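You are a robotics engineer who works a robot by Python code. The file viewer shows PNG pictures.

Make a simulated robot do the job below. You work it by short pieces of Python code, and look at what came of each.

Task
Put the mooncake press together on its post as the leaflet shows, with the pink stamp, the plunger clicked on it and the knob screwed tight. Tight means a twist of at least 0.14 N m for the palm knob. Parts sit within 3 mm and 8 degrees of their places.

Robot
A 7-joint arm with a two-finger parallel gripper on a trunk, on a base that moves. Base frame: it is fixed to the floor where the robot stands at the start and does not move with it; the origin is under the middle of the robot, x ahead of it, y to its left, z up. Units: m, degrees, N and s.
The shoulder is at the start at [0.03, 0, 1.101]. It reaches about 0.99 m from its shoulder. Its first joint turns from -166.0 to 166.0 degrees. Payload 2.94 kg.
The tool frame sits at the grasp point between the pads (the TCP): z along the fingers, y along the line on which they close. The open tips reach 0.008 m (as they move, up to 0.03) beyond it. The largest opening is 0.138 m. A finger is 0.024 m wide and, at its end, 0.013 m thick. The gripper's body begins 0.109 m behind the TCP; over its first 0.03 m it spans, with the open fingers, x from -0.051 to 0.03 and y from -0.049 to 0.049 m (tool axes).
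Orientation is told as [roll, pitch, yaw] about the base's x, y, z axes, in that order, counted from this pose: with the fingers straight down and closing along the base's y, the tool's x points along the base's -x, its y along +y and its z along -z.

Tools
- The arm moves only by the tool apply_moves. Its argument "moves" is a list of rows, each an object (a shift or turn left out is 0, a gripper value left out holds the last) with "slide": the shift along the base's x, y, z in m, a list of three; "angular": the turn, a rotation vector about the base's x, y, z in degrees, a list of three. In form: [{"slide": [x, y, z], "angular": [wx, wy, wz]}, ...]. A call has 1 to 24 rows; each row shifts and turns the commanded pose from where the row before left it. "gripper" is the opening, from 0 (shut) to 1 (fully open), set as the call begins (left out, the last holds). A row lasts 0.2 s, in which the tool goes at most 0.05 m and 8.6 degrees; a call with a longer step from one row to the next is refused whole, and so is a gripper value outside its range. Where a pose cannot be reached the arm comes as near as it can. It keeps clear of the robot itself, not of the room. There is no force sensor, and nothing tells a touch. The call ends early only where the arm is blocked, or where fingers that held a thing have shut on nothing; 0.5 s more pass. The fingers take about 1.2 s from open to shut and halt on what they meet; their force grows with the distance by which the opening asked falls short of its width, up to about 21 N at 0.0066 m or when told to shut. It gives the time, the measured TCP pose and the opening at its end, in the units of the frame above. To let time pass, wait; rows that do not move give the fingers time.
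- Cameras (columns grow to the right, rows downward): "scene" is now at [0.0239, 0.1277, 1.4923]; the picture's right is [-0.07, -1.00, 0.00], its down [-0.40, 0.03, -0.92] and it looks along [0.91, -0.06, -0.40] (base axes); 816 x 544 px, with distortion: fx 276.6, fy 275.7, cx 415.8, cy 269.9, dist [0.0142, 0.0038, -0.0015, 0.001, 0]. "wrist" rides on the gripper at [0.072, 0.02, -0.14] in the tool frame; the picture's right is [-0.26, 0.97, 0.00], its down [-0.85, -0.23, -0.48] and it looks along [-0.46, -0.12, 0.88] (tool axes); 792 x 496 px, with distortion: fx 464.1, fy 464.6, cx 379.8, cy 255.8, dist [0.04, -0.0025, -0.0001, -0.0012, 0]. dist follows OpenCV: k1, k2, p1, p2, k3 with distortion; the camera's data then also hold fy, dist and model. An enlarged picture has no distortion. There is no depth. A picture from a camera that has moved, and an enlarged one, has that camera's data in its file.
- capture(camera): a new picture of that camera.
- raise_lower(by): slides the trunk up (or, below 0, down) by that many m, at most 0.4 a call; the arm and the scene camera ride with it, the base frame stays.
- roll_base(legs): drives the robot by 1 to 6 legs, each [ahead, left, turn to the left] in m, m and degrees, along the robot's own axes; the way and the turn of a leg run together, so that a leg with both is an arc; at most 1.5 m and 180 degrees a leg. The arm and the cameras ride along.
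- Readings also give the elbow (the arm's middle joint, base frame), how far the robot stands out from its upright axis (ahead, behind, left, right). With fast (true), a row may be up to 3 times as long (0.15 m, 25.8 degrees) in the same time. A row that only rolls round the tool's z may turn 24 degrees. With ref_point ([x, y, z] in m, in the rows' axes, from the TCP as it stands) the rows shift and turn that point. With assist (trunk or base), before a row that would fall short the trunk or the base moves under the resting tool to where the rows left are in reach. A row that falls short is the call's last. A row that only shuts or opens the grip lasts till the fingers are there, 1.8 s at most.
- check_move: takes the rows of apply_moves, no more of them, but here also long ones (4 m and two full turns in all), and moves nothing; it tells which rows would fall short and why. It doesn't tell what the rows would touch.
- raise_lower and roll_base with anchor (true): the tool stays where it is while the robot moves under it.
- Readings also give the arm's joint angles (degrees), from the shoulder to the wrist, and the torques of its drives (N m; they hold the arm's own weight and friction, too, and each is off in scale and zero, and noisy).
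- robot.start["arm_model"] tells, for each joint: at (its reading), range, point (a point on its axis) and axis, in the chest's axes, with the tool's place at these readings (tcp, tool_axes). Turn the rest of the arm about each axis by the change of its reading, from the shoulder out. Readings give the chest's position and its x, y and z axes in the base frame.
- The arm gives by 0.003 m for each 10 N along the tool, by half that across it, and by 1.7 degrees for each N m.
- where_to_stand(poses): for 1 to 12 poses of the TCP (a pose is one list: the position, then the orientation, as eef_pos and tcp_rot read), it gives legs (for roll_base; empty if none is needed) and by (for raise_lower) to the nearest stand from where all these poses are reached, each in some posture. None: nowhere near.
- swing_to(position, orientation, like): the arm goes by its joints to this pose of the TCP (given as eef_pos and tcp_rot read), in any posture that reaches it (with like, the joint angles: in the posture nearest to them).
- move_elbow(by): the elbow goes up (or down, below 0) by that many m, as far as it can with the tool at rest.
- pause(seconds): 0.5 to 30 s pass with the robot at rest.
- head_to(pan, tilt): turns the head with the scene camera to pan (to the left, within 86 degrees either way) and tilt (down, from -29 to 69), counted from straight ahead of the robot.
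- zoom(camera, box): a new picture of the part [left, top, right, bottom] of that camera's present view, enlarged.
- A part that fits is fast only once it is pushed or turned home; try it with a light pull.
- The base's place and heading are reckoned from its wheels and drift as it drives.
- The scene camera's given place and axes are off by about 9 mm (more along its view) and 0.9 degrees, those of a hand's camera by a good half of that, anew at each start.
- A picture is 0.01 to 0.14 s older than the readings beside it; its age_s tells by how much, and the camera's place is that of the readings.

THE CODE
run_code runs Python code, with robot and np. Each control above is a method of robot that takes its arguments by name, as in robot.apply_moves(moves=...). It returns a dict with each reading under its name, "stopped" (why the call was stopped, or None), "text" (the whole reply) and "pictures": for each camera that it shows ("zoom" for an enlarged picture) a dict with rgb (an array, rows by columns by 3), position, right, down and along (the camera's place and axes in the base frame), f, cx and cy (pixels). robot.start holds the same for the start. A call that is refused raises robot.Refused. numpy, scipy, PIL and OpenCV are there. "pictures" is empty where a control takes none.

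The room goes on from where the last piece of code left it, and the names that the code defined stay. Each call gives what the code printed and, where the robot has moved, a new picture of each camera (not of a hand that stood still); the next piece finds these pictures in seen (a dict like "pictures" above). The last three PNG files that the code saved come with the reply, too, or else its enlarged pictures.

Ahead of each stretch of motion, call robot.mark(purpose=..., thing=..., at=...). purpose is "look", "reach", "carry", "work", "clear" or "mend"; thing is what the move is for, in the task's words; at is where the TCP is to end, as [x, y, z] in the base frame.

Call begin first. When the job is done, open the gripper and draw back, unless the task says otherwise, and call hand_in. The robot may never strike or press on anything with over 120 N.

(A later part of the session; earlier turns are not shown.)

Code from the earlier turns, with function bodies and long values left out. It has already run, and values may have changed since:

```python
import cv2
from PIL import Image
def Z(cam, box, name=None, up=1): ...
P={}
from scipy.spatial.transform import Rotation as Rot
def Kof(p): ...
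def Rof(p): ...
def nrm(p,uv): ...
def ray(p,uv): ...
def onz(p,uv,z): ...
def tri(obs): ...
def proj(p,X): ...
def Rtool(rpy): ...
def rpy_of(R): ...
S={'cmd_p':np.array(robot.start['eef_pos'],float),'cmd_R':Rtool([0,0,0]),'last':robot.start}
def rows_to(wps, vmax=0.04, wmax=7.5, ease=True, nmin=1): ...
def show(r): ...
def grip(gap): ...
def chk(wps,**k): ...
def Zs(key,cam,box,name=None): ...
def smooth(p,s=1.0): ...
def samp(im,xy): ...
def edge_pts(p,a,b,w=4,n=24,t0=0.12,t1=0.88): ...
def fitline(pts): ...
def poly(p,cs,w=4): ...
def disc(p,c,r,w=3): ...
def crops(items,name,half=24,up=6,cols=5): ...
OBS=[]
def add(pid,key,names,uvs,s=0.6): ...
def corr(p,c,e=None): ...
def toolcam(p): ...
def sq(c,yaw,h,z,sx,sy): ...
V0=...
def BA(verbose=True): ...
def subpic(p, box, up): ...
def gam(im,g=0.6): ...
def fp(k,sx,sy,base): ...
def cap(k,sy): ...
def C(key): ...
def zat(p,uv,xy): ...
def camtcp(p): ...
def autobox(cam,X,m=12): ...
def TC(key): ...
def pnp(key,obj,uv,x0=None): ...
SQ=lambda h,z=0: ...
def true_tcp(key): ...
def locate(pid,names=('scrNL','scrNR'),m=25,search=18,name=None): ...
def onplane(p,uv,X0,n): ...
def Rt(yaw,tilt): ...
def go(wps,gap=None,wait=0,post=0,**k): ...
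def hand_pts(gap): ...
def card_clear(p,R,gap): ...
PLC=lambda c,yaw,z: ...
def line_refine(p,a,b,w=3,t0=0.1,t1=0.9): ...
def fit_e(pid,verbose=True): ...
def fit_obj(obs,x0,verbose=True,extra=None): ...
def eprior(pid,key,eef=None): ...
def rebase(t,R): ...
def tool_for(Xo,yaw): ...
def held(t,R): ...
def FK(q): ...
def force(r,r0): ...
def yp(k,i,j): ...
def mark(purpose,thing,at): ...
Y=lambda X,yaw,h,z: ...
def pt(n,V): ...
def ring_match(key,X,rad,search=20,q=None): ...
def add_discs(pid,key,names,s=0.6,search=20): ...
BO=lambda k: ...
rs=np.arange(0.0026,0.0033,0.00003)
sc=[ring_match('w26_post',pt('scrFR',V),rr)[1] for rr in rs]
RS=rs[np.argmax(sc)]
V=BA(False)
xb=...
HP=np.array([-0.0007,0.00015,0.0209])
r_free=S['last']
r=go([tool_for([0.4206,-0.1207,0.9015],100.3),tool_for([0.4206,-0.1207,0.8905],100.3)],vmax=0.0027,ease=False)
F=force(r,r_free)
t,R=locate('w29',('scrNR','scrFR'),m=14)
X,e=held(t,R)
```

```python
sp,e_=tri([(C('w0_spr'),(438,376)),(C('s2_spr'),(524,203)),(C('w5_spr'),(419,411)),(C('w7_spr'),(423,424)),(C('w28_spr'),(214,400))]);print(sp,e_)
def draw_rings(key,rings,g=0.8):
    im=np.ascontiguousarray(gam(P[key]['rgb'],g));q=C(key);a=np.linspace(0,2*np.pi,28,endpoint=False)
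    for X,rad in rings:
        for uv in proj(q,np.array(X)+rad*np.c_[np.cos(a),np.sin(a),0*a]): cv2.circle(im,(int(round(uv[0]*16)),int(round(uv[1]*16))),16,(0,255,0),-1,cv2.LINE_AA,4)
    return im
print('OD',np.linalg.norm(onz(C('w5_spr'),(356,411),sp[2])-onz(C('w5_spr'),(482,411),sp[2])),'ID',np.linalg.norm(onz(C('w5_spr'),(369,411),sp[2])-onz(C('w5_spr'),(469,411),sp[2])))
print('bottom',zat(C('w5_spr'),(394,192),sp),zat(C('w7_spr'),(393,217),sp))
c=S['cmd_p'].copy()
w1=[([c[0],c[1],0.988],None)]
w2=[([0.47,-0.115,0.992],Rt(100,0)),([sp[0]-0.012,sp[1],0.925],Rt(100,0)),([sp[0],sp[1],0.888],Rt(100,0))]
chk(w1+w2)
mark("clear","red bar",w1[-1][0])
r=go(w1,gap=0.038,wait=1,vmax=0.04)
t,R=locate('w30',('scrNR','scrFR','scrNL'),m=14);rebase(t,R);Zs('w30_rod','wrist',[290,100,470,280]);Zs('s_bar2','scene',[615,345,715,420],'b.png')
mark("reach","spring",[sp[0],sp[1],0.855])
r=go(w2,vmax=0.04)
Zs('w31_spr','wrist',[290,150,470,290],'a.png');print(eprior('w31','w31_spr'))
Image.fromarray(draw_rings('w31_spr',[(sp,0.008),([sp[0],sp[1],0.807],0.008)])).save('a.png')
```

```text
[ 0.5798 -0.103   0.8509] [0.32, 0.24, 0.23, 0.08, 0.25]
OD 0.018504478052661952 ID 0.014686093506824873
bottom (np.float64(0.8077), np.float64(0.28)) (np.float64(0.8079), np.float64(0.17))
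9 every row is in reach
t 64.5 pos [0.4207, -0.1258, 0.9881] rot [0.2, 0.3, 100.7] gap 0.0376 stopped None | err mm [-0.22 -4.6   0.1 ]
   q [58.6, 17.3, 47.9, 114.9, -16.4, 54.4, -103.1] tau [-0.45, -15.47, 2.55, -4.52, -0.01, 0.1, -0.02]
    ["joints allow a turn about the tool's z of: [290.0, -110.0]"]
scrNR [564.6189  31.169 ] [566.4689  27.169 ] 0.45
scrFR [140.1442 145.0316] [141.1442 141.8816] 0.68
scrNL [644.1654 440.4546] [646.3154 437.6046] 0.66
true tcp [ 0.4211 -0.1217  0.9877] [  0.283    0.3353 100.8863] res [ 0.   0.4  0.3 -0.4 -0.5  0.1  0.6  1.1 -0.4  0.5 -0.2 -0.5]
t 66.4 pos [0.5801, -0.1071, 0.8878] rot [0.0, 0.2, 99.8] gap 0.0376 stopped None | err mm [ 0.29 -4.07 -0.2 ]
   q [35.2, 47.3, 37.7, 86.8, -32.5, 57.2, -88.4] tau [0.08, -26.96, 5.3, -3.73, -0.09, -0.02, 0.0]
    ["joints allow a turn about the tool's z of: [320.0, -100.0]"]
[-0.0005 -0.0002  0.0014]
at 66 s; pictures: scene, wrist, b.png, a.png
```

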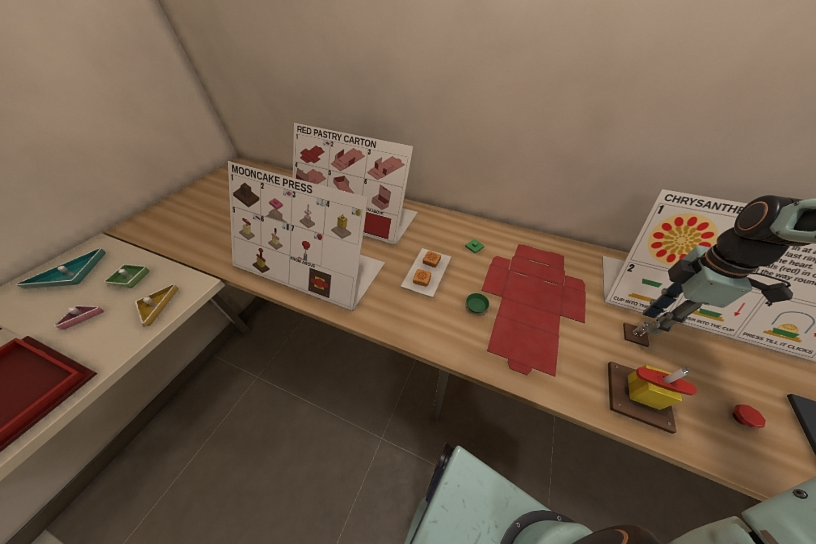

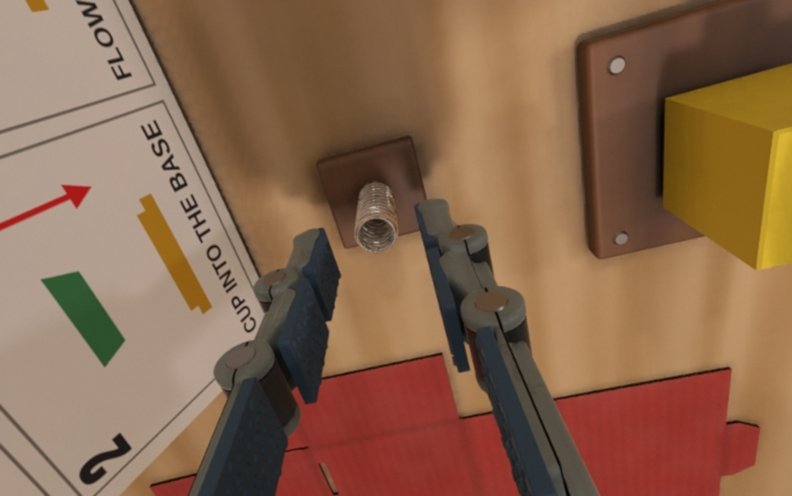

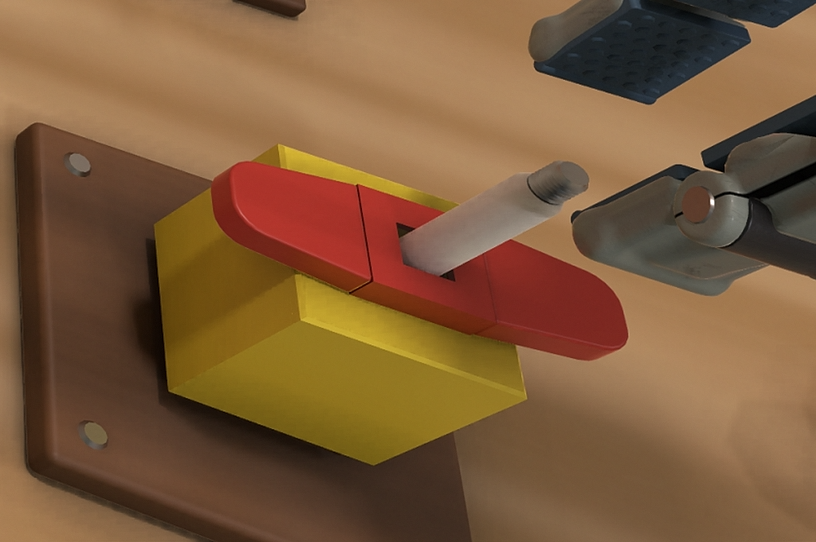

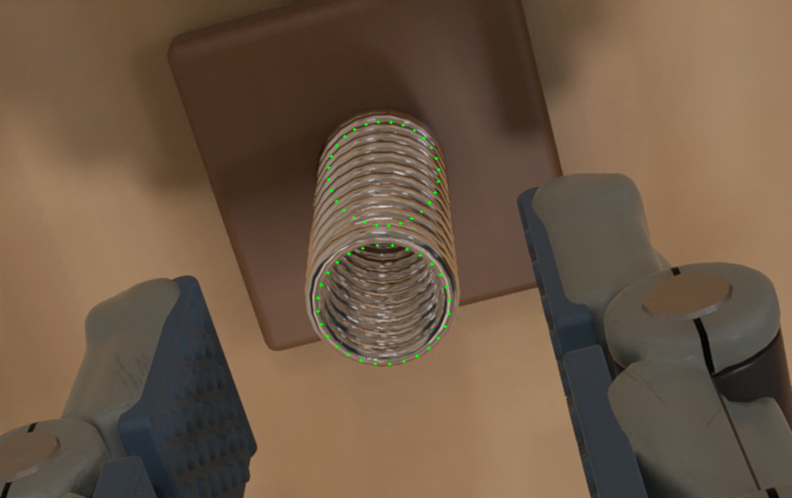

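```python
t,R=locate('w31',('scrFL','scrFR'),m=14);rebase(t,R)
sp2=onz(C('w31_spr'),(383,299),sp[2]);print(sp2)
r=go([([sp2[0],sp2[1],0.853],Rt(100,0))],vmax=0.016)
r=grip(0.0135)
t,R=locate('w32',('scrFL','scrFR'),m=14)
Zs('w32_spr','wrist',[300,185,460,315]);Zs('s_spr','scene',[608,300,683,350])
Image.fromarray(draw_rings('w32_spr',[(sp2,0.0083),([sp2[0],sp2[1],0.8078],0.0092)])).save('a.png')
Image.fromarray(draw_rings('s_spr',[(sp2,0.0083),([sp2[0],sp2[1],0.8078],0.0092)])).save('b.png')
```

```text
scrFL [400.9823 449.6094] [404.8323 444.7594] 0.43
scrFR [387.4062  16.3728] [391.4062   8.9228] 0.37
true tcp [ 0.5804 -0.1026  0.8872] [ 0.1132  0.1075 99.9394] res [-0.4 -0.1  0.3  0.4  0.8  2.1 -0.3  0.5 -0.3 -0.6]
[ 0.5802 -0.1028  0.8509]
t 67.5 pos [0.5802, -0.1071, 0.8546] rot [-0.2, -0.1, 99.8] gap 0.0376 stopped None | err mm [-0.02 -4.26  1.6 ]
   q [34.6, 49.9, 36.0, 87.9, -34.0, 53.2, -87.4] tau [-0.41, -27.52, 5.32, -3.76, -0.1, 0.0, 0.05]
    ["joints allow a turn about the tool's z of: [320.0, -100.0]"]
t 68.6 pos [0.5801, -0.1072, 0.8546] rot [-0.2, 0.0, 99.8] gap 0.018 stopped None | err mm [-0.12 -4.36  1.6 ]
   q [34.6, 49.9, 36.0, 87.9, -34.0, 53.1, -87.4] tau [-0.11, -27.23, 5.77, -3.77, -0.07, 0.07, -0.01]
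    ["joints allow a turn about the tool's z of: [320.0, -100.0]"]
scrFL [490.7122 454.7267] [492.8622 454.1767] 0.37
scrFR [494.4422  15.136 ] [497.2922  10.836 ] 0.34
true tcp [ 0.5802 -0.1027  0.8537] [-0.3188 -0.0745 99.8456] res [ 0.2 -1.  -0.1  0.9 -0.2  1.4 -1.5  0.1 -0.2  0.1]
at 69 s; pictures: scene, wrist, a.png, b.png
```

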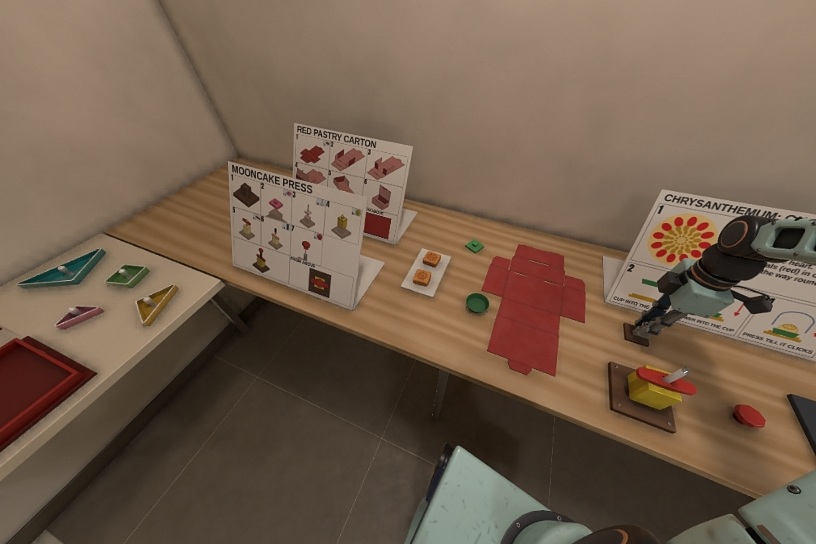

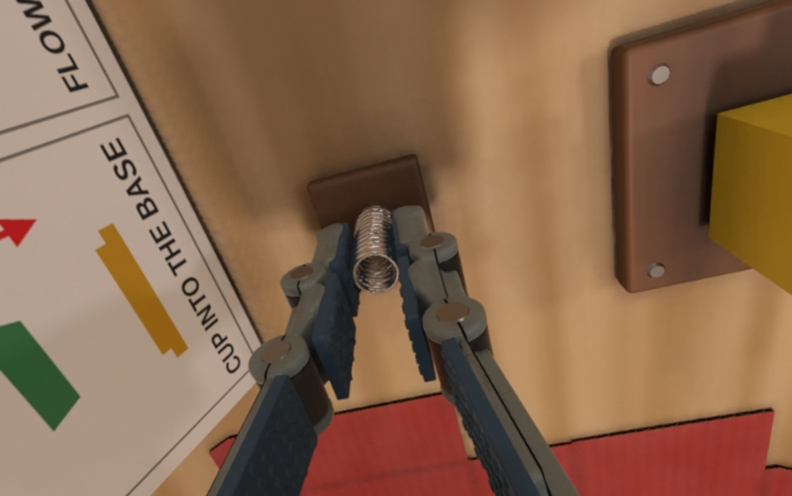

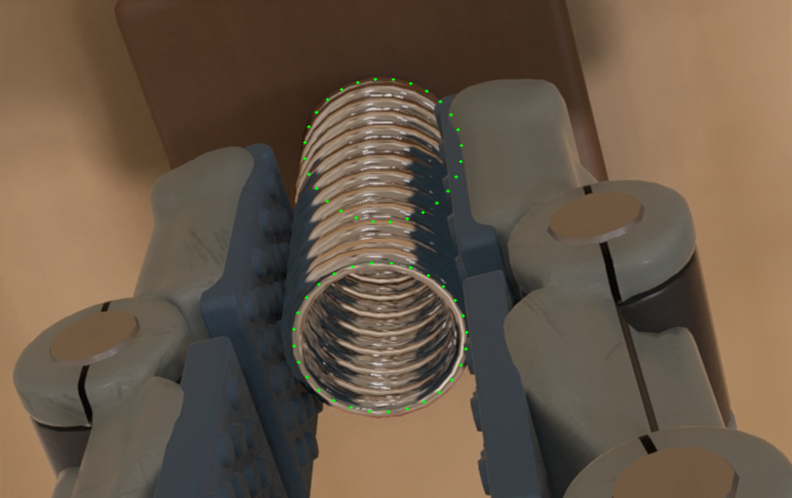

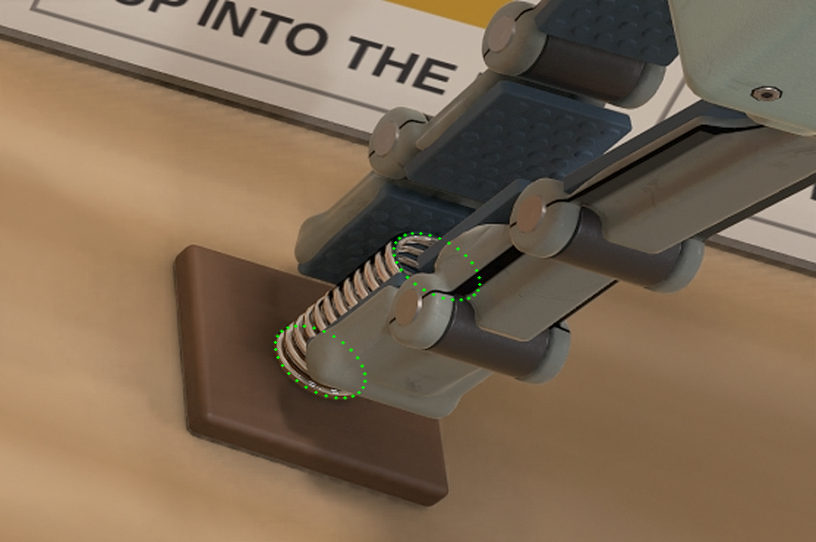

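```python
HP=R.T@(np.array([sp2[0],sp2[1],0.8068])-t);HR=R.T@Rot.from_euler('z',100,degrees=True).as_matrix()
a=ring_match('s_bar2',[0.4202,-0.1208,0.9478],0.0029,8);b_=ring_match('w30_rod',[0.4202,-0.1208,0.9478],0.0029,12)
TIP,e_=tri([(C('s_bar2'),a[0]),(C('w30_rod'),b_[0])]);print('tip',TIP,e_,a,b_)
assert np.linalg.norm(TIP-[0.4203,-0.1208,0.9478])<0.0012
rebase(t,R);c=t.copy()
tf,Rf=tool_for([TIP[0],TIP[1],0.953],100)
mark("carry","spring",tool_for([0.4207,-0.1207,0.893],100)[0])
r=go([(c+[0,0,0.05],None),([0.55,-0.106,0.975],None),([0.46,-0.117,1.015],Rf),([tf[0]+0.008,tf[1],1.012],Rf),(tf,Rf)],vmax=0.035)
t,R=locate('w33',('scrNR','scrFR','scrNL'),m=14);X,e=held(t,R);print('cmd-true',(S['cmd_p']-t)*1000)
Zs('w33_spr','wrist',[300,165,460,315]);Zs('s_g','scene',[650,340,735,400])
rg=[(X+[0,0,0.0441],0.0083),(X+[0,0,0.001],0.0092)]
Image.fromarray(draw_rings('w33_spr',rg)).save('a.png');Image.fromarray(draw_rings('s_g',rg)).save('b.png')
```

```text
tip [ 0.421  -0.1209  0.9477] [0.07, 0.07] (array([574.5316, 172.5541]), np.float64(0.17054157087923277)) (array([385.0348, 367.8545]), np.float64(0.24314110433540445))
t 70.9 pos [0.4214, -0.1232, 1.0008] rot [-0.2, -0.1, 99.8] gap 0.018 stopped None | err mm [ 0.48 -2.5   0.91]
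   q [60.8, 15.9, 49.6, 114.5, -14.4, 55.7, -103.9] tau [-0.54, -13.44, 1.77, -4.63, -0.15, 0.09, 0.05]
    ["joints allow a turn about the tool's z of: [290.0, -110.0]"]
scrNR [561.3835  28.2681] [555.8335  26.1181] 0.62
scrFR [145.4138 148.2723] [139.1138 146.7223] 0.68
scrNL [646.7689 434.1267] [642.0689 432.2767] 0.67
true tcp [ 0.4196 -0.1199  1.0002] [-0.2112 -0.091  99.9111] res [-0.2  0.   0.8 -0.5 -0.3  0.6 -1.8  0.8 -0.4  0.4  0.9 -0.3]
held at [ 0.4196 -0.1201  0.9533] [  0.1075  -0.0167 100.0656]
cmd-true [ 1.3038 -0.7904 -0.2751]
at 71 s; pictures: scene, wrist, a.png, b.png
```

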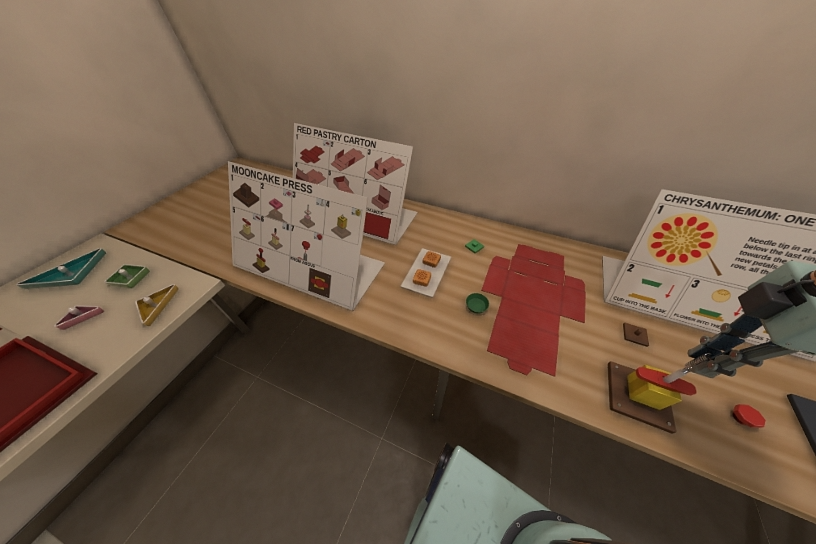

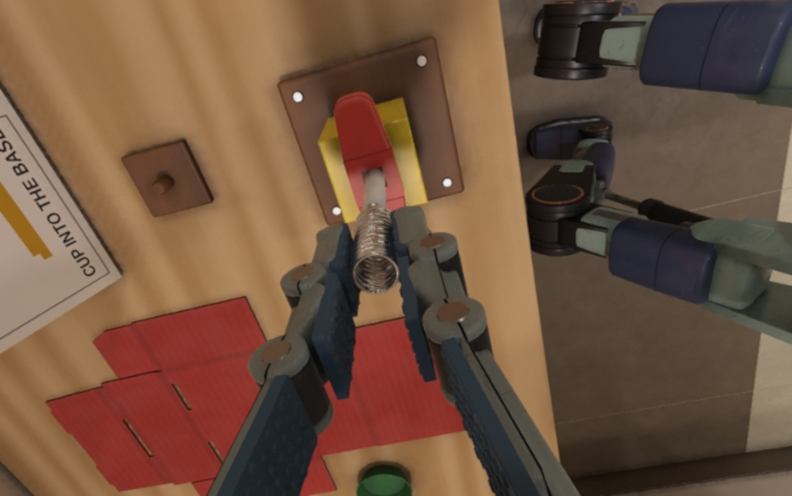

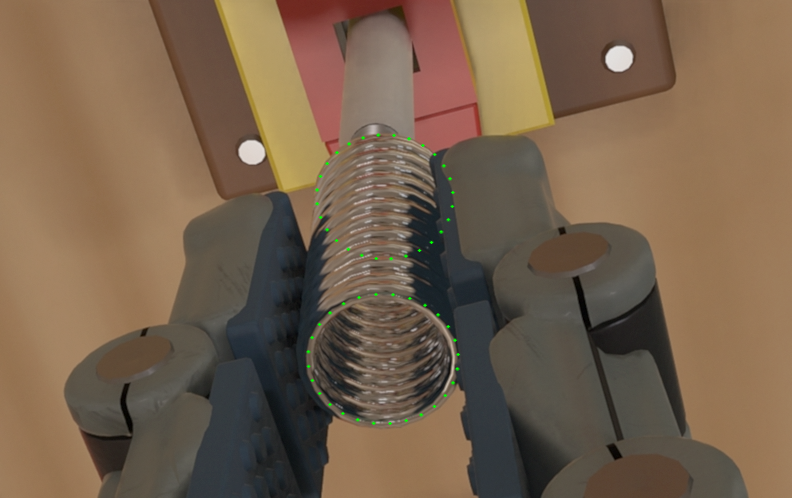

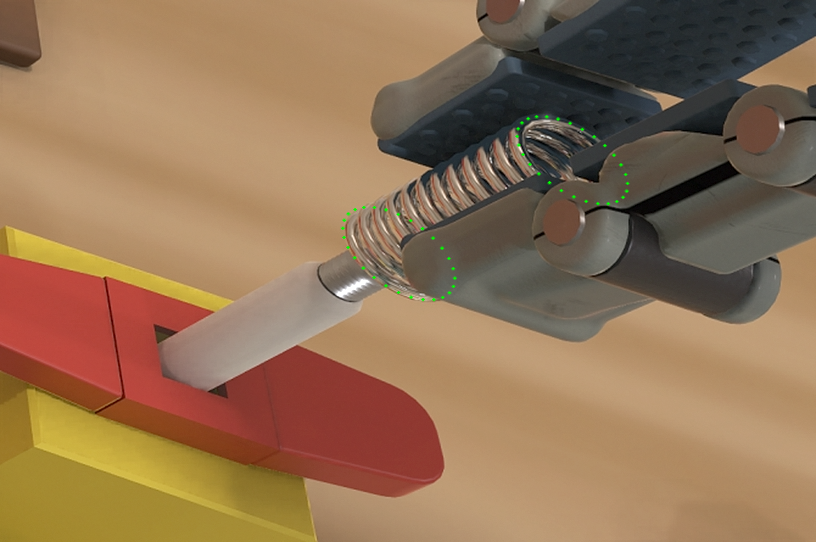

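```python
rebase(t,R);r_free=S['last']
r=go([tool_for([0.4207,-0.1207,0.948],100),tool_for([0.4207,-0.1207,0.928],100)],vmax=0.0065,ease=False);F=force(r,r_free)
t,R=locate('w34',('scrNR','scrFR'),m=14);X,e=held(t,R);print('cmd-true',(S['cmd_p']-t)*1000)
if X[2]<0.930 and F[2]>-3:
    r=go([tool_for([0.4207,-0.1207,0.8928],100)],vmax=0.009);F=force(r,r_free)
    t,R=locate('w35',('scrNR','scrFR'),m=14);X,e=held(t,R);print('cmd-true',(S['cmd_p']-t)*1000)
Zs('w35_spr','wrist',[300,165,460,315]);Zs('s_g','scene',[630,350,715,410])
rg=[(X+[0,0,0.0441],0.0083),(X+[0,0,0.001],0.0092)]
Image.fromarray(draw_rings('w35_spr',rg)).save('a.png');Image.fromarray(draw_rings('s_g',rg)).save('b.png')
```

```text
t 72.1 pos [0.4224, -0.1256, 0.9753] rot [-0.3, 0.0, 99.8] gap 0.018 stopped None | err mm [ 1.76 -5.07  0.41]
   q [58.8, 18.8, 47.8, 115.9, -17.3, 52.2, -101.6] tau [0.36, -15.37, 2.63, -4.06, -0.03, 0.0, -0.05]
    ["joints allow a turn about the tool's z of: [290.0, -110.0]"]
force by the hand [0.0677 0.3779 0.8931]
scrNR [723.1173 129.7072] [721.6673 118.7072] 0.61
scrFR [ 69.7608 315.3977] [ 66.7608 306.8477] 0.67
true tcp [ 0.4215 -0.1212  0.9749] [-0.357  -0.0666 99.9525] res [-0.   1.2  0.1 -1.  -0.2  2.1 -0.5  0.8  0.3 -1. ]
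held at [ 0.4216 -0.1214  0.928 ] [ -0.0382   0.008  100.1069]
cmd-true [-0.8453  0.7031 -0.0494]
t 73.5 pos [0.4218, -0.1245, 0.9403] rot [-0.2, 0.0, 99.9] gap 0.018 stopped None | err mm [ 1.16 -3.97  0.61]
   q [56.0, 22.5, 45.1, 118.1, -21.4, 47.4, -98.2] tau [0.18, -17.02, 3.47, -3.68, 0.0, -0.01, -0.01]
    ["joints allow a turn about the tool's z of: [340.0, -110.0]"]
force by the hand [-0.128   0.8011  2.8253]
scrNR [724.6326 122.1243] [723.3326 118.8243] 0.4
scrFR [ 56.6152 311.8634] [ 53.6152 309.5634] 0.65
true tcp [ 0.4213 -0.1215  0.9398] [-0.2199 -0.0605 99.8955] res [-0.3  0.3  0.3 -0.3 -0.3  0.8 -0.9  0.2  0.2 -0.2]
held at [ 0.4213 -0.1217  0.8929] [  0.0989   0.0137 100.0501]
cmd-true [-0.7011  0.9374 -0.1475]
at 74 s; pictures: scene, wrist, a.png, b.png
```

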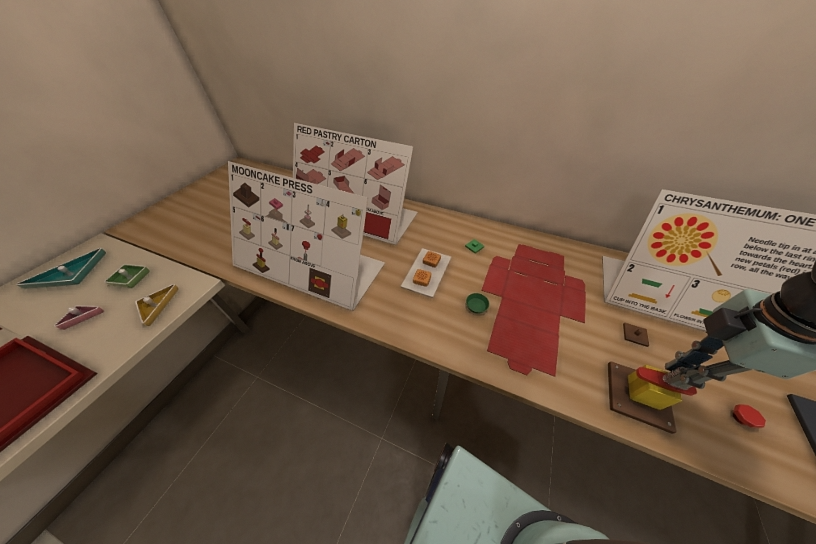

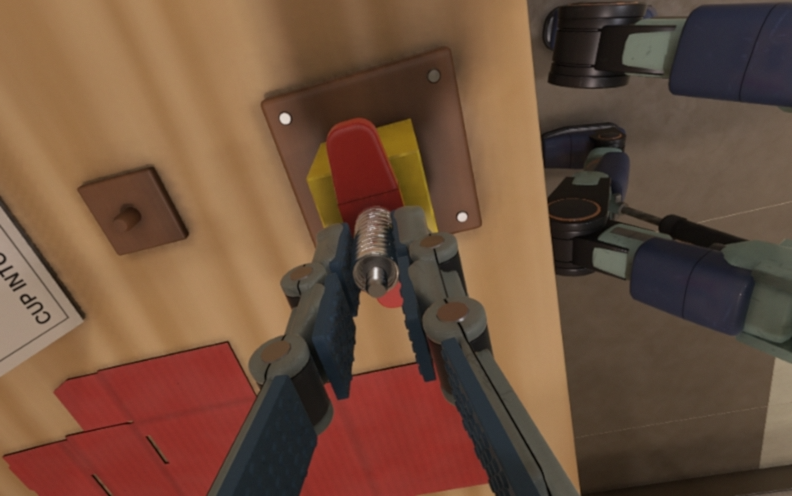

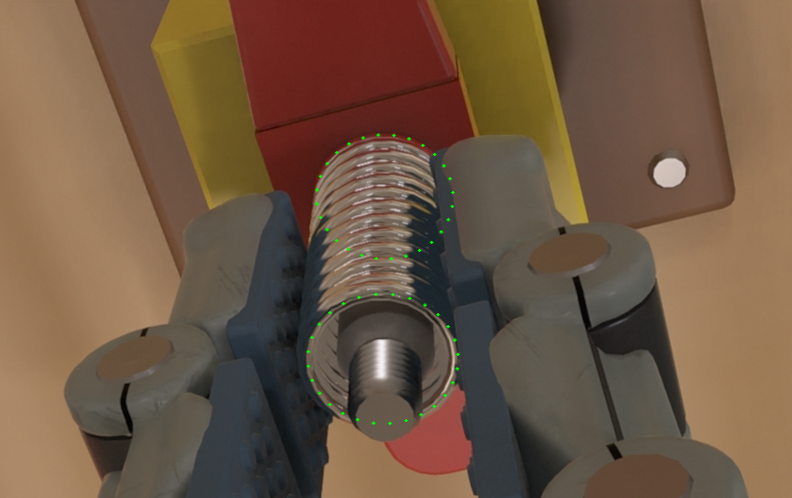

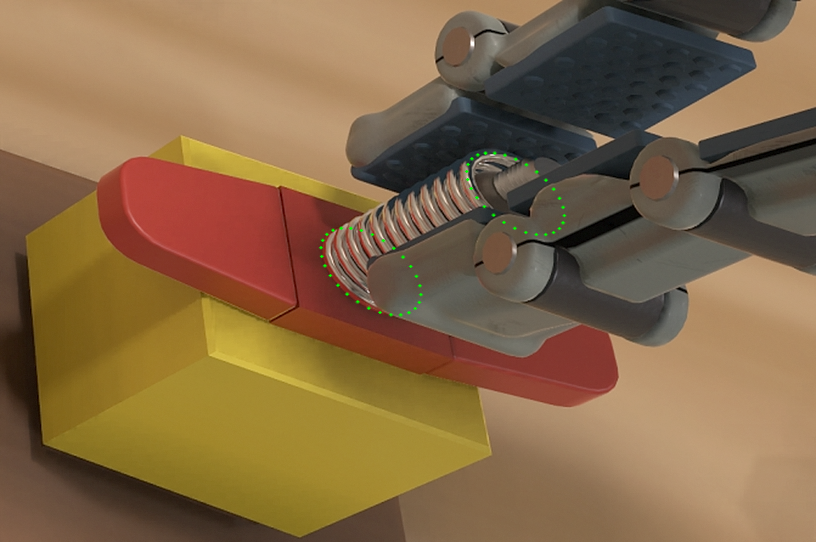

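```python
KO=[('w24_knob',1,uv) for uv in [(197,119),(158,269),(240,409),(390,475),(533,430),(586,297)]]+[('w24_knob',0,uv) for uv in [(379,46),(538,122),(605,270)]]
KO+=[('w5_knob',1,uv) for uv in [(162,214),(557,372)]]+[('w5_knob',0,uv) for uv in [(304,90),(458,108),(579,210),(591,325)]]+[('w5_knob',2,uv) for uv in [(186,336),(305,425),(451,443)]]
KO+=[('s2_knob',0,(398,137)),('s2_knob',0,(505,240)),('s2_knob',1,(410,95)),('s2_knob',1,(591,235))]
kc=np.array([0.484,-0.2955]);angs=[]
for k,l,uv in KO:
    X=onz(C(k),uv,[0.811,0.821,0.823][l]);angs.append(np.degrees(np.arctan2(*(X[:2]-kc)[::-1])))
print(np.round(np.array(angs)%45,1))
a0=np.degrees(np.angle(np.mean(np.exp(8j*np.radians(angs)))))/8
def kp(i,l): return lambda s:[s[0 if l<2 else 2]*np.cos(i*np.pi/4),s[0 if l<2 else 2]*np.sin(i*np.pi/4),[0,s[1],s[3]][l]]
KO2=[(k,kp(round((a-a0)/45),l),uv) for (k,l,uv),a in zip(KO,angs)]
xk=fit_obj(KO2,[kc[0],kc[1],0.811,0,0,a0,0.022,0.01,0.02,0.012],extra=lambda x:np.array([x[3]*10,x[4]*10,(x[9]-x[7]-0.002)/0.001]))
print('flats',2*xk[6]*np.cos(np.pi/8),'face normals',(xk[5]+22.5+45*np.arange(8)))
Image.fromarray(draw_rings('w5_knob',[([xk[0],xk[1],0.7988],0.013),([xk[0],xk[1],0.7988],0.015)])).save('a.png')
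Image.fromarray(draw_rings('s2_knob',[([xk[0],xk[1],0.7988],0.013),([xk[0],xk[1],0.7988],0.015)])).save('b.png')
print(S['last']['text'])
```

```text
[12.3 12.3  8.6  5.6  5.   4.8 11.6  6.8  4.  13.   6.3 13.5  9.1  3.3  2.1  9.7  8.9  8.6  4.8 14.3 27.9 12.1]
obj [ 0.484  -0.2948  0.8139 -0.1929  0.2232  8.4097  0.0212  0.0084  0.0202  0.0099] res [ 0.7 -1.   0.2 -3.3  2.8  1.7  4.7  0.5  0.5  0.6 -0.4 -1.1 -0.5  0.5 -2.4 -0.5 -0.1  1.  -0.2 -5.   1.   0.7 -1.6 -0.4  1.   0.7 -0.  -1.4  1.6
  0.6  1.5  1.2  1.9  2.   0.3  0.1 -2.4 -3.2 -0.9 -1.3 21.2 -9.7 -2.9 -1.9 -1.9  2.2 -0.5]
flats 0.039105088482448605 face normals [ 30.9097  75.9097 120.9097 165.9097 210.9097 255.9097 300.9097 345.9097]
time_s: 73.5
eef_pos: [0.4218, -0.1245, 0.9403]
tcp_rot: [-0.2, 0.0, 99.9]
finger_gap: 0.018
joint angles: [56.0, 22.5, 45.1, 118.1, -21.4, 47.4, -98.2]
joint torques: [0.18, -17.02, 3.47, -3.68, 0.0, -0.01, -0.01]
elbow: [0.1368, -0.1216, 1.4244]
joints allow a turn about the tool's z of: [340.0, -110.0]
trunk travel left (down, up): [-0.32, 0.133]
robot x, y, heading: [0.0016, -0.0013, -0.2]
stands out: [0.473, 0.283, 0.29, 0.283]
chest position: [0.0002, -0.002, 1.1012]
chest axes: [[1.0, -0.0006, -0.0001], [0.0006, 1.0, 0.0001], [0.0001, -0.0001, 1.0]]
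head pan, tilt: [31.7, 48.2]
at 74 s; pictures: a.png, b.png
```

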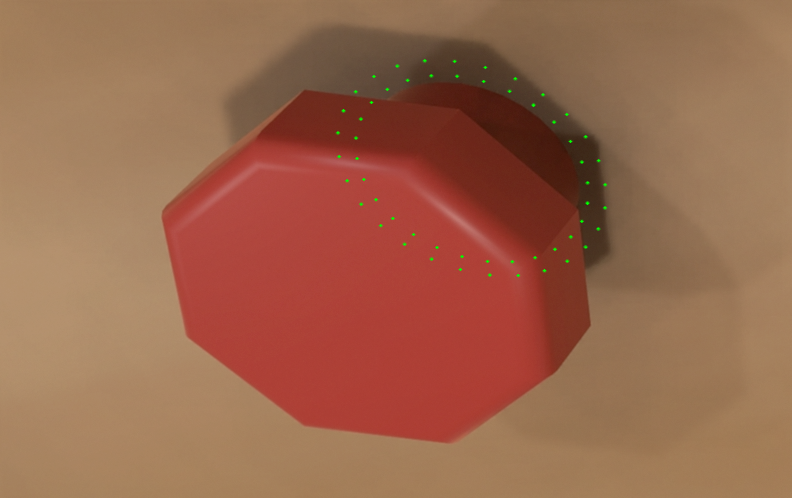

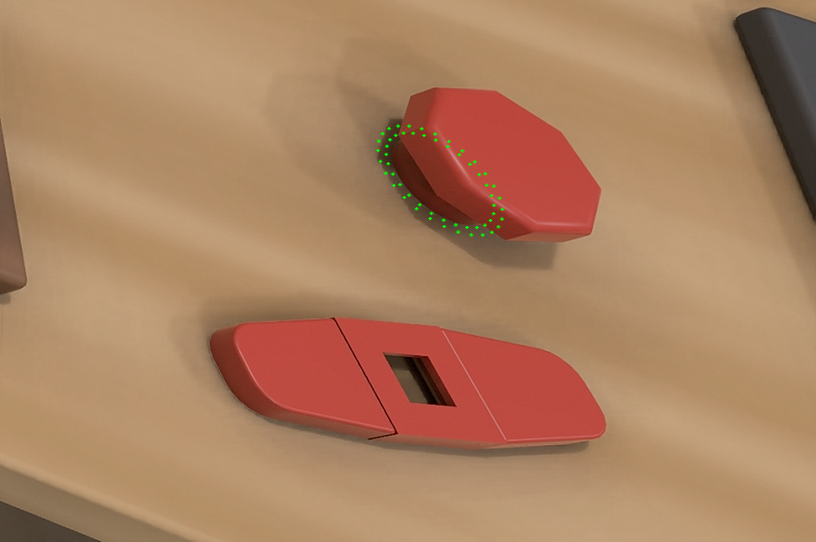

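```python
KO2=[o for i,o in enumerate(KO2) if i!=20]
xk=fit_obj(KO2,xk,extra=lambda x:np.array([x[3]*10,x[4]*10,(x[9]-x[7]-0.002)/0.001]))
rebase(t,R);c=t.copy();ky=xk[5]+22.5+90
w1=[([c[0],c[1],0.99],None)]
w2=[([0.435,-0.16,0.99],Rt(105,0)),([xk[0]-0.004,xk[1]+0.012,0.905],Rt(ky-1,0)),([xk[0],xk[1],0.862],Rt(ky,0))]
chk(w1+w2)
mark("clear","spring",w1[-1][0])
r=go(w1,gap=0.054,wait=1,vmax=0.04)
t,R=locate('w36',('scrNR','scrFR','scrNL'),m=14);rebase(t,R);Zs('w36_rod','wrist',[305,150,445,270],'c.png');Zs('s_spr2','scene',[630,350,715,410],'b.png')
mark("reach","palm knob",[xk[0],xk[1],0.84])
r=go(w2,vmax=0.04)
Zs('w37_knob','wrist',[280,160,480,300],'a.png');print(eprior('w37','w37_knob'))
OCT=lambda z,rr=None:[[(rr or xk[6])*np.cos(i*np.pi/4),(rr or xk[6])*np.sin(i*np.pi/4),z] for i in range(8)]
print(proj(C('w37_knob'),xk[:3]+Rot.from_euler('z',xk[5],degrees=True).apply(OCT(xk[7]))))
```

```text
obj [ 0.484  -0.2948  0.8138 -0.0851  0.086   8.3374  0.0211  0.0088  0.0202  0.0099] res [ 0.4 -0.4 -0.5 -3.   1.8  1.8  3.5  0.6 -0.7  0.8 -1.4 -0.6  0.4  0.6 -2.1 -0.6 -0.3  0.3 -1.8 -3.6 -2.3  2.7 -1.  -0.6  0.8  0.8 -1.  -1.3  0.3
  0.3  0.7  0.1  1.2  1.5 -0.2  0.1 -1.9 -2.9 -1.2 -1.3 -2.  -2.1 -0.9  0.9 -0.9]
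9 every row is in reach
t 75.3 pos [0.4215, -0.125, 0.9893] rot [-0.4, 0.0, 99.8] gap 0.0534 stopped None | err mm [ 0.16 -3.53 -0.7 ]
   q [59.3, 17.0, 48.2, 115.0, -15.4, 54.1, -103.1] tau [-0.62, -14.03, 2.0, -4.57, -0.14, 0.12, 0.04]
    ["joints allow a turn about the tool's z of: [290.0, -110.0]"]
scrNR [562.4034  28.0994] [562.1034  19.6494] 0.45
scrFR [139.9982 149.3386] [138.9982 141.6386] 0.66
scrNL [647.8334 437.1848] [647.6834 429.8848] 0.66
true tcp [ 0.4213 -0.1208  0.9895] [-0.2991 -0.0502 99.8987] res [-0.1  0.2  0.2 -0.2 -0.1  0.6  0.1  2.4  0.6  1.2  0.1 -0.3]
t 77.2 pos [0.4834, -0.2997, 0.8614] rot [0.0, 0.0, 120.9] gap 0.0534 stopped None | err mm [-0.6  -4.87 -0.6 ]
   q [59.7, 48.0, 38.9, 91.8, -35.6, 53.1, -129.0] tau [-0.08, -26.88, 5.8, -3.53, -0.15, -0.02, 0.06]
    ["joints allow a turn about the tool's z of: [360.0, -60.0]"]
[-0.001   0.0008 -0.0018]
[[203.153  245.5367]
 [242.6427 357.03  ]
 [353.3801 411.5798]
 [474.6271 383.3217]
 [542.2241 285.4188]
 [512.9644 168.6862]
 [396.39   104.8561]
 [264.9027 138.3688]]
at 77 s; pictures: scene, wrist, c.png, b.png, a.png
```

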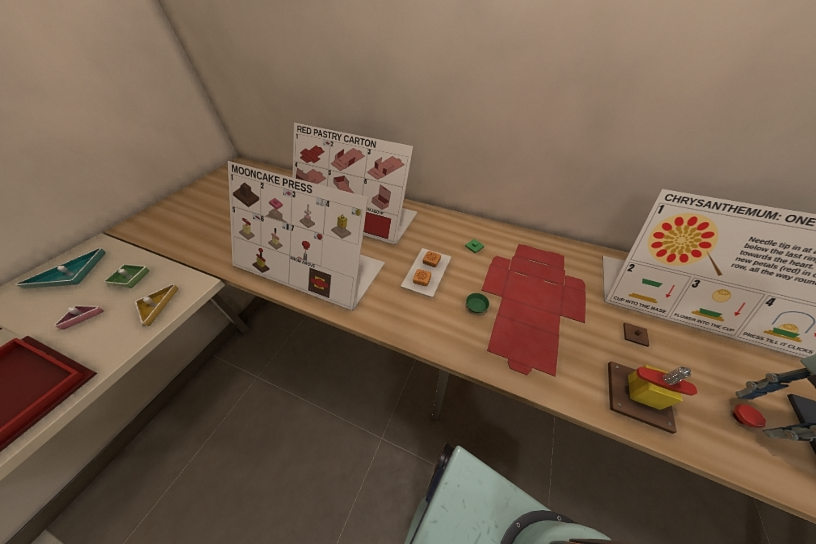

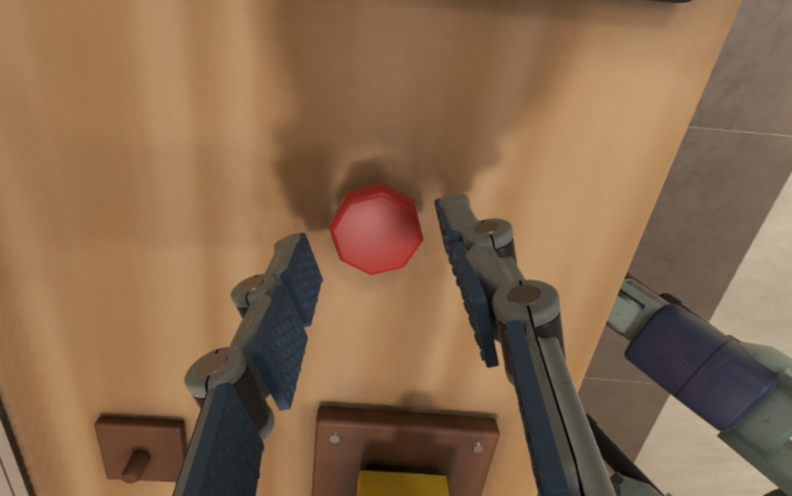

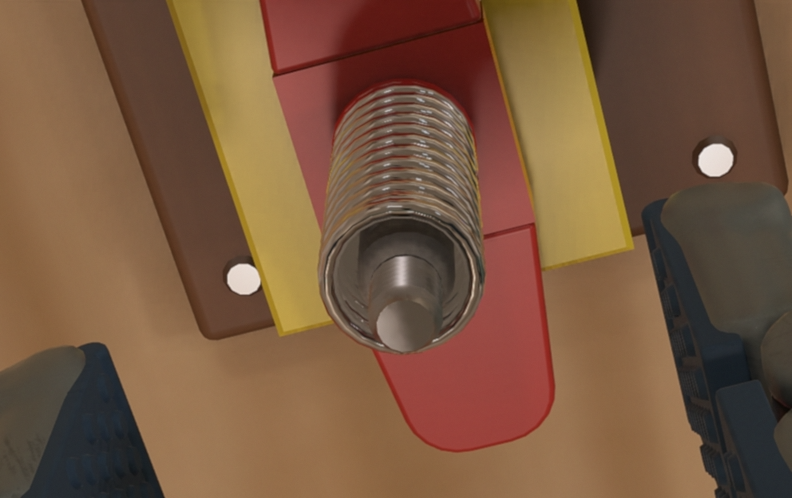

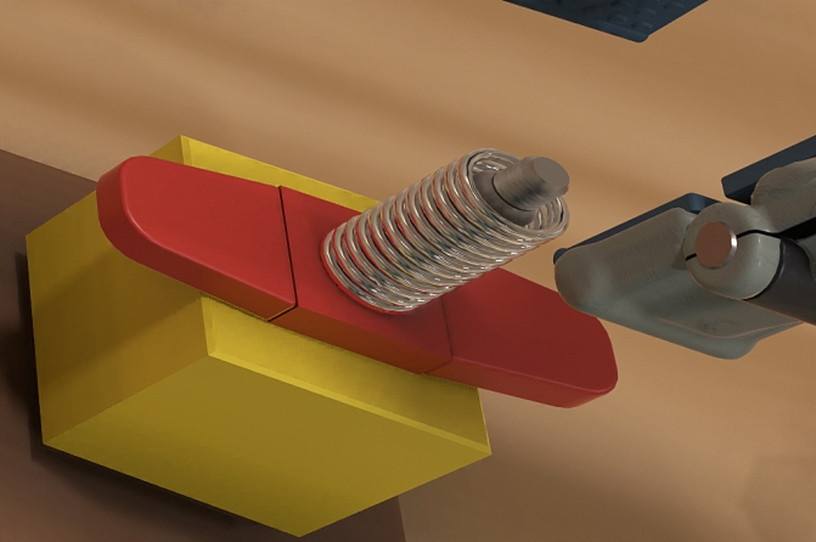

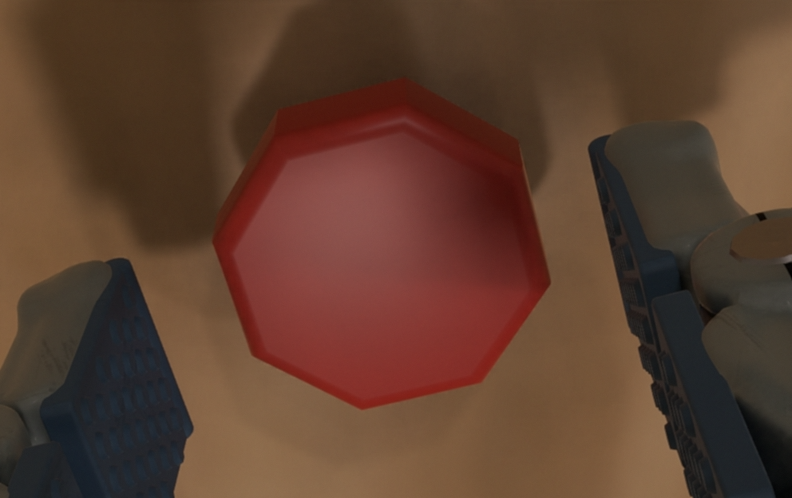

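```python
t,R=locate('w37',('scrNR','scrFR'),m=14,search=25);rebase(t,R)
O1=OCT(xk[7]);O0=OCT(0)
ob37=[('w37_knob',O1[0],(212,242)),('w37_knob',O1[1],(251,355)),('w37_knob',O1[2],(362,409)),('w37_knob',O1[3],(482,382)),('w37_knob',O1[4],(551,283)),('w37_knob',O0[5],(520,141)),('w37_knob',O0[6],(407,77)),('w37_knob',O0[7],(279,109))]
k2=fit_obj(ob37,xk[:6],extra=lambda x:np.array([x[3]*10,x[4]*10,(x[2]-xk[2])/0.0002]))
r=go([([k2[0],k2[1],0.8405],Rt(k2[5]+112.5,0))],vmax=0.011,ease=False)
t,R=locate('w38',('scrNR','scrFR'),m=14,search=25)
print('knob in tool',R.T@(k2[:3]-t)*1000)
Zs('w38_knob','wrist',[280,175,480,315],'a.png')
print(proj(C('w38_knob'),k2[:3]+Rot.from_euler('z',k2[5],degrees=True).apply(O1[:5]+O0[5:])))
a=ring_match('s_spr2',[0.4208,-0.1208,0.9478],0.0029,8);b_=ring_match('w36_rod',[0.4208,-0.1208,0.9478],0.0029,12)
TIP,e_=tri([(C('s_spr2'),a[0]),(C('w36_rod'),b_[0])]);print('tip',TIP,e_,a,b_,tri([(C('s_spr2'),(551,173)),(C('w36_rod'),(406,326))]))
print('spring top',tri([(C('s_spr2'),(518,194)),(C('w36_rod'),(402,280))]))
```

```text
scrNR [731.4888 258.383 ] [742.3388 260.533 ] 0.29
scrFR [ 63.7593 212.9481] [ 72.3593 215.2481] 0.32
true tcp [ 0.4844 -0.2962  0.8619] [  0.0031   0.0648 120.9722] res [-0.7  0.2  0.4 -0.2  1.7  1.3 -1.2 -0.  -0.5 -0.8]
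obj [ 0.484  -0.2951  0.8137 -0.0076 -0.0025  7.9218] res [ 0.1  0.1 -0.4 -0.7 -0.8  0.8  1.2  0.1  1.   1.2 -1.3 -1.1 -0.2 -0.   0.5 -0.2 -0.1 -0.  -0.4]
t 78.0 pos [0.4844, -0.2981, 0.8399] rot [0.0, 0.2, 120.4] gap 0.0534 stopped None | err mm [ 0.4  -3.03 -0.6 ]
   q [58.7, 49.6, 37.4, 92.3, -36.8, 50.8, -127.5] tau [0.27, -26.78, 5.95, -3.6, -0.08, 0.02, -0.05]
    ["joints allow a turn about the tool's z of: [360.0, -60.0]"]
scrNR [735.342 356.244] [737.492 348.694] 0.29
scrFR [ 62.3327 316.4888] [ 65.3327 309.1888] 0.31
true tcp [ 0.4842 -0.294   0.8406] [  0.0045   0.1454 120.4615] res [-0.1  0.3 -0.  -0.1  0.3  1.1  1.1  0.6  0.2 -0.3]
knob in tool [ 0.741   0.7481 26.8917]
[[196.7569 252.9131]
 [241.0159 374.0399]
 [363.5851 432.7923]
 [497.7665 402.031 ]
 [573.3575 295.6774]
 [535.2007 136.1246]
 [410.8387  68.5067]
 [270.2911 104.4192]]
tip [ 0.4212 -0.1211  0.9478] [0.12, 0.12] (array([551.0021, 171.2981]), np.float64(0.15465185916598934)) (array([403.3817, 325.7862]), np.float64(0.27548125037966104)) (array([ 0.4209, -0.1211,  0.9478]), [0.18, 0.18])
spring top (array([ 0.4212, -0.1219,  0.9374]), [0.22, 0.22])
at 78 s; pictures: scene, wrist, a.png
```

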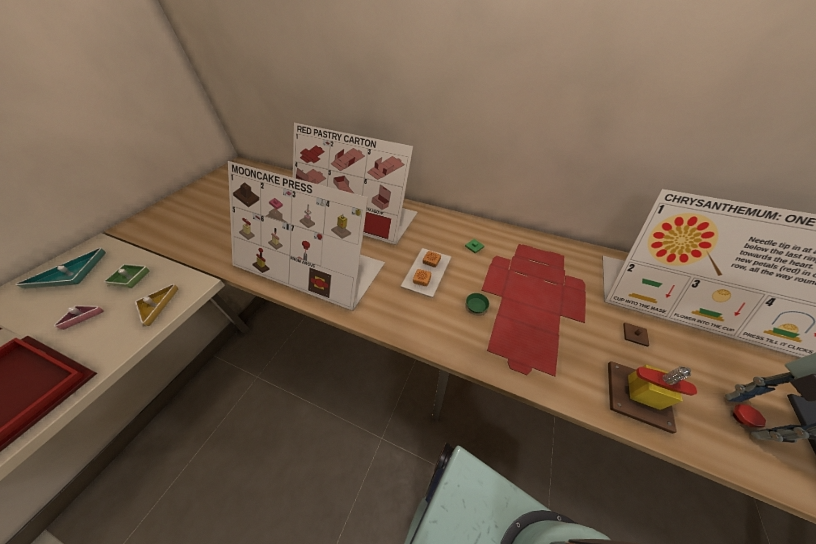

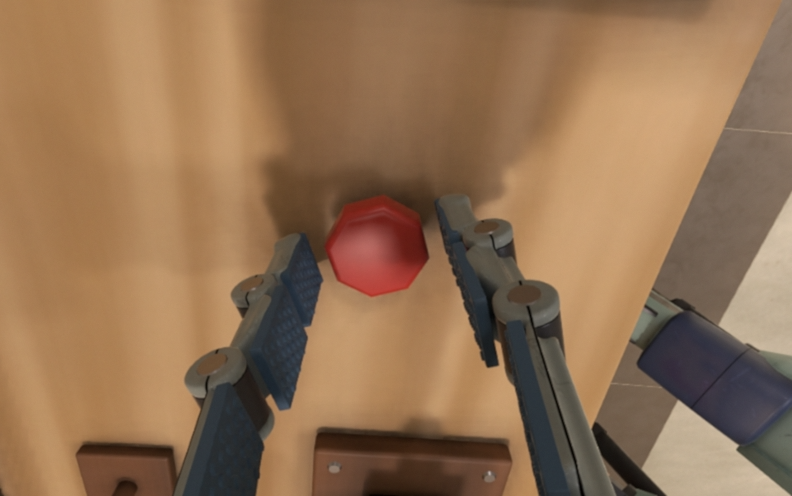

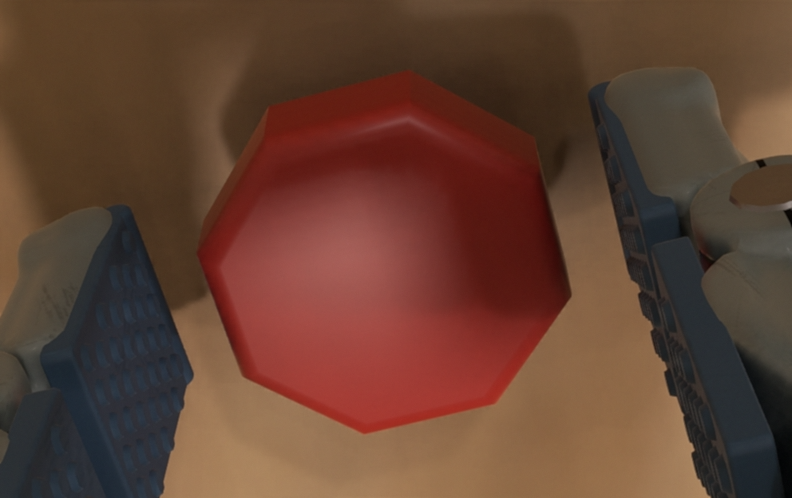

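```python
r=grip(0.030)
t,R=locate('w39',('scrNR','scrFR'),m=14,search=25);rebase(t,R)
Zs('w39_knob','wrist',[280,175,480,315],'c.png')
HP=np.array([0.0006,0.0,0.0269+0.015]);HR=R.T@Rot.from_euler('z',120.45,degrees=True).as_matrix()
TIP=np.array([0.4210,-0.1211,0.9478])
c=t.copy();tf,Rf=tool_for([TIP[0],TIP[1],0.953],160)
wps=[(c+[0,0.002,0.04],Rt(123,0)),([0.46,-0.235,0.975],Rt(143,0)),([0.428,-0.142,1.012],Rt(157,0)),(tf,Rf)]
chk(wps)
mark("carry","palm knob",tool_for([TIP[0],TIP[1],0.946],160)[0])
r=go(wps,vmax=0.04)
p=robot.capture(camera='wrist')['pictures']['wrist']
Zs('w40_knob','wrist',[280,175,480,315],'a.png');Zs('s_g','scene',[650,340,735,400],'b.png');
```

```text
t 78.8 pos [0.4844, -0.2981, 0.8401] rot [-0.1, 0.2, 120.4] gap 0.0416 stopped None | err mm [ 0.4  -3.03 -0.4 ]
   q [58.7, 49.6, 37.4, 92.3, -36.8, 50.8, -127.5] tau [0.05, -26.15, 5.88, -3.51, -0.07, 0.02, -0.03]
    ["joints allow a turn about the tool's z of: [360.0, -60.0]"]
scrNR [734.8782 355.2949] [736.7282 348.5949] 0.29
scrFR [ 62.2176 315.4319] [ 64.9176 308.8819] 0.31
true tcp [ 0.4842 -0.2941  0.8408] [ -0.0026   0.1648 120.4635] res [-0.   0.2 -0.  -0.   0.3  0.9  1.   0.5  0.1 -0.3]
9 every row is in reach
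t 81.1 pos [0.4199, -0.1251, 0.994] rot [0.0, 0.0, 159.7] gap 0.0416 stopped None | err mm [-0.42 -4.24 -0.9 ]
   q [71.6, 22.7, 64.7, 114.6, -24.3, 57.8, -154.9] tau [0.18, -12.54, 4.37, -4.42, -0.01, 0.11, -0.05]
    ["joints allow a turn about the tool's z of: [350.0, -50.0]"]
at 81 s; pictures: scene, wrist, c.png, a.png, b.png
```

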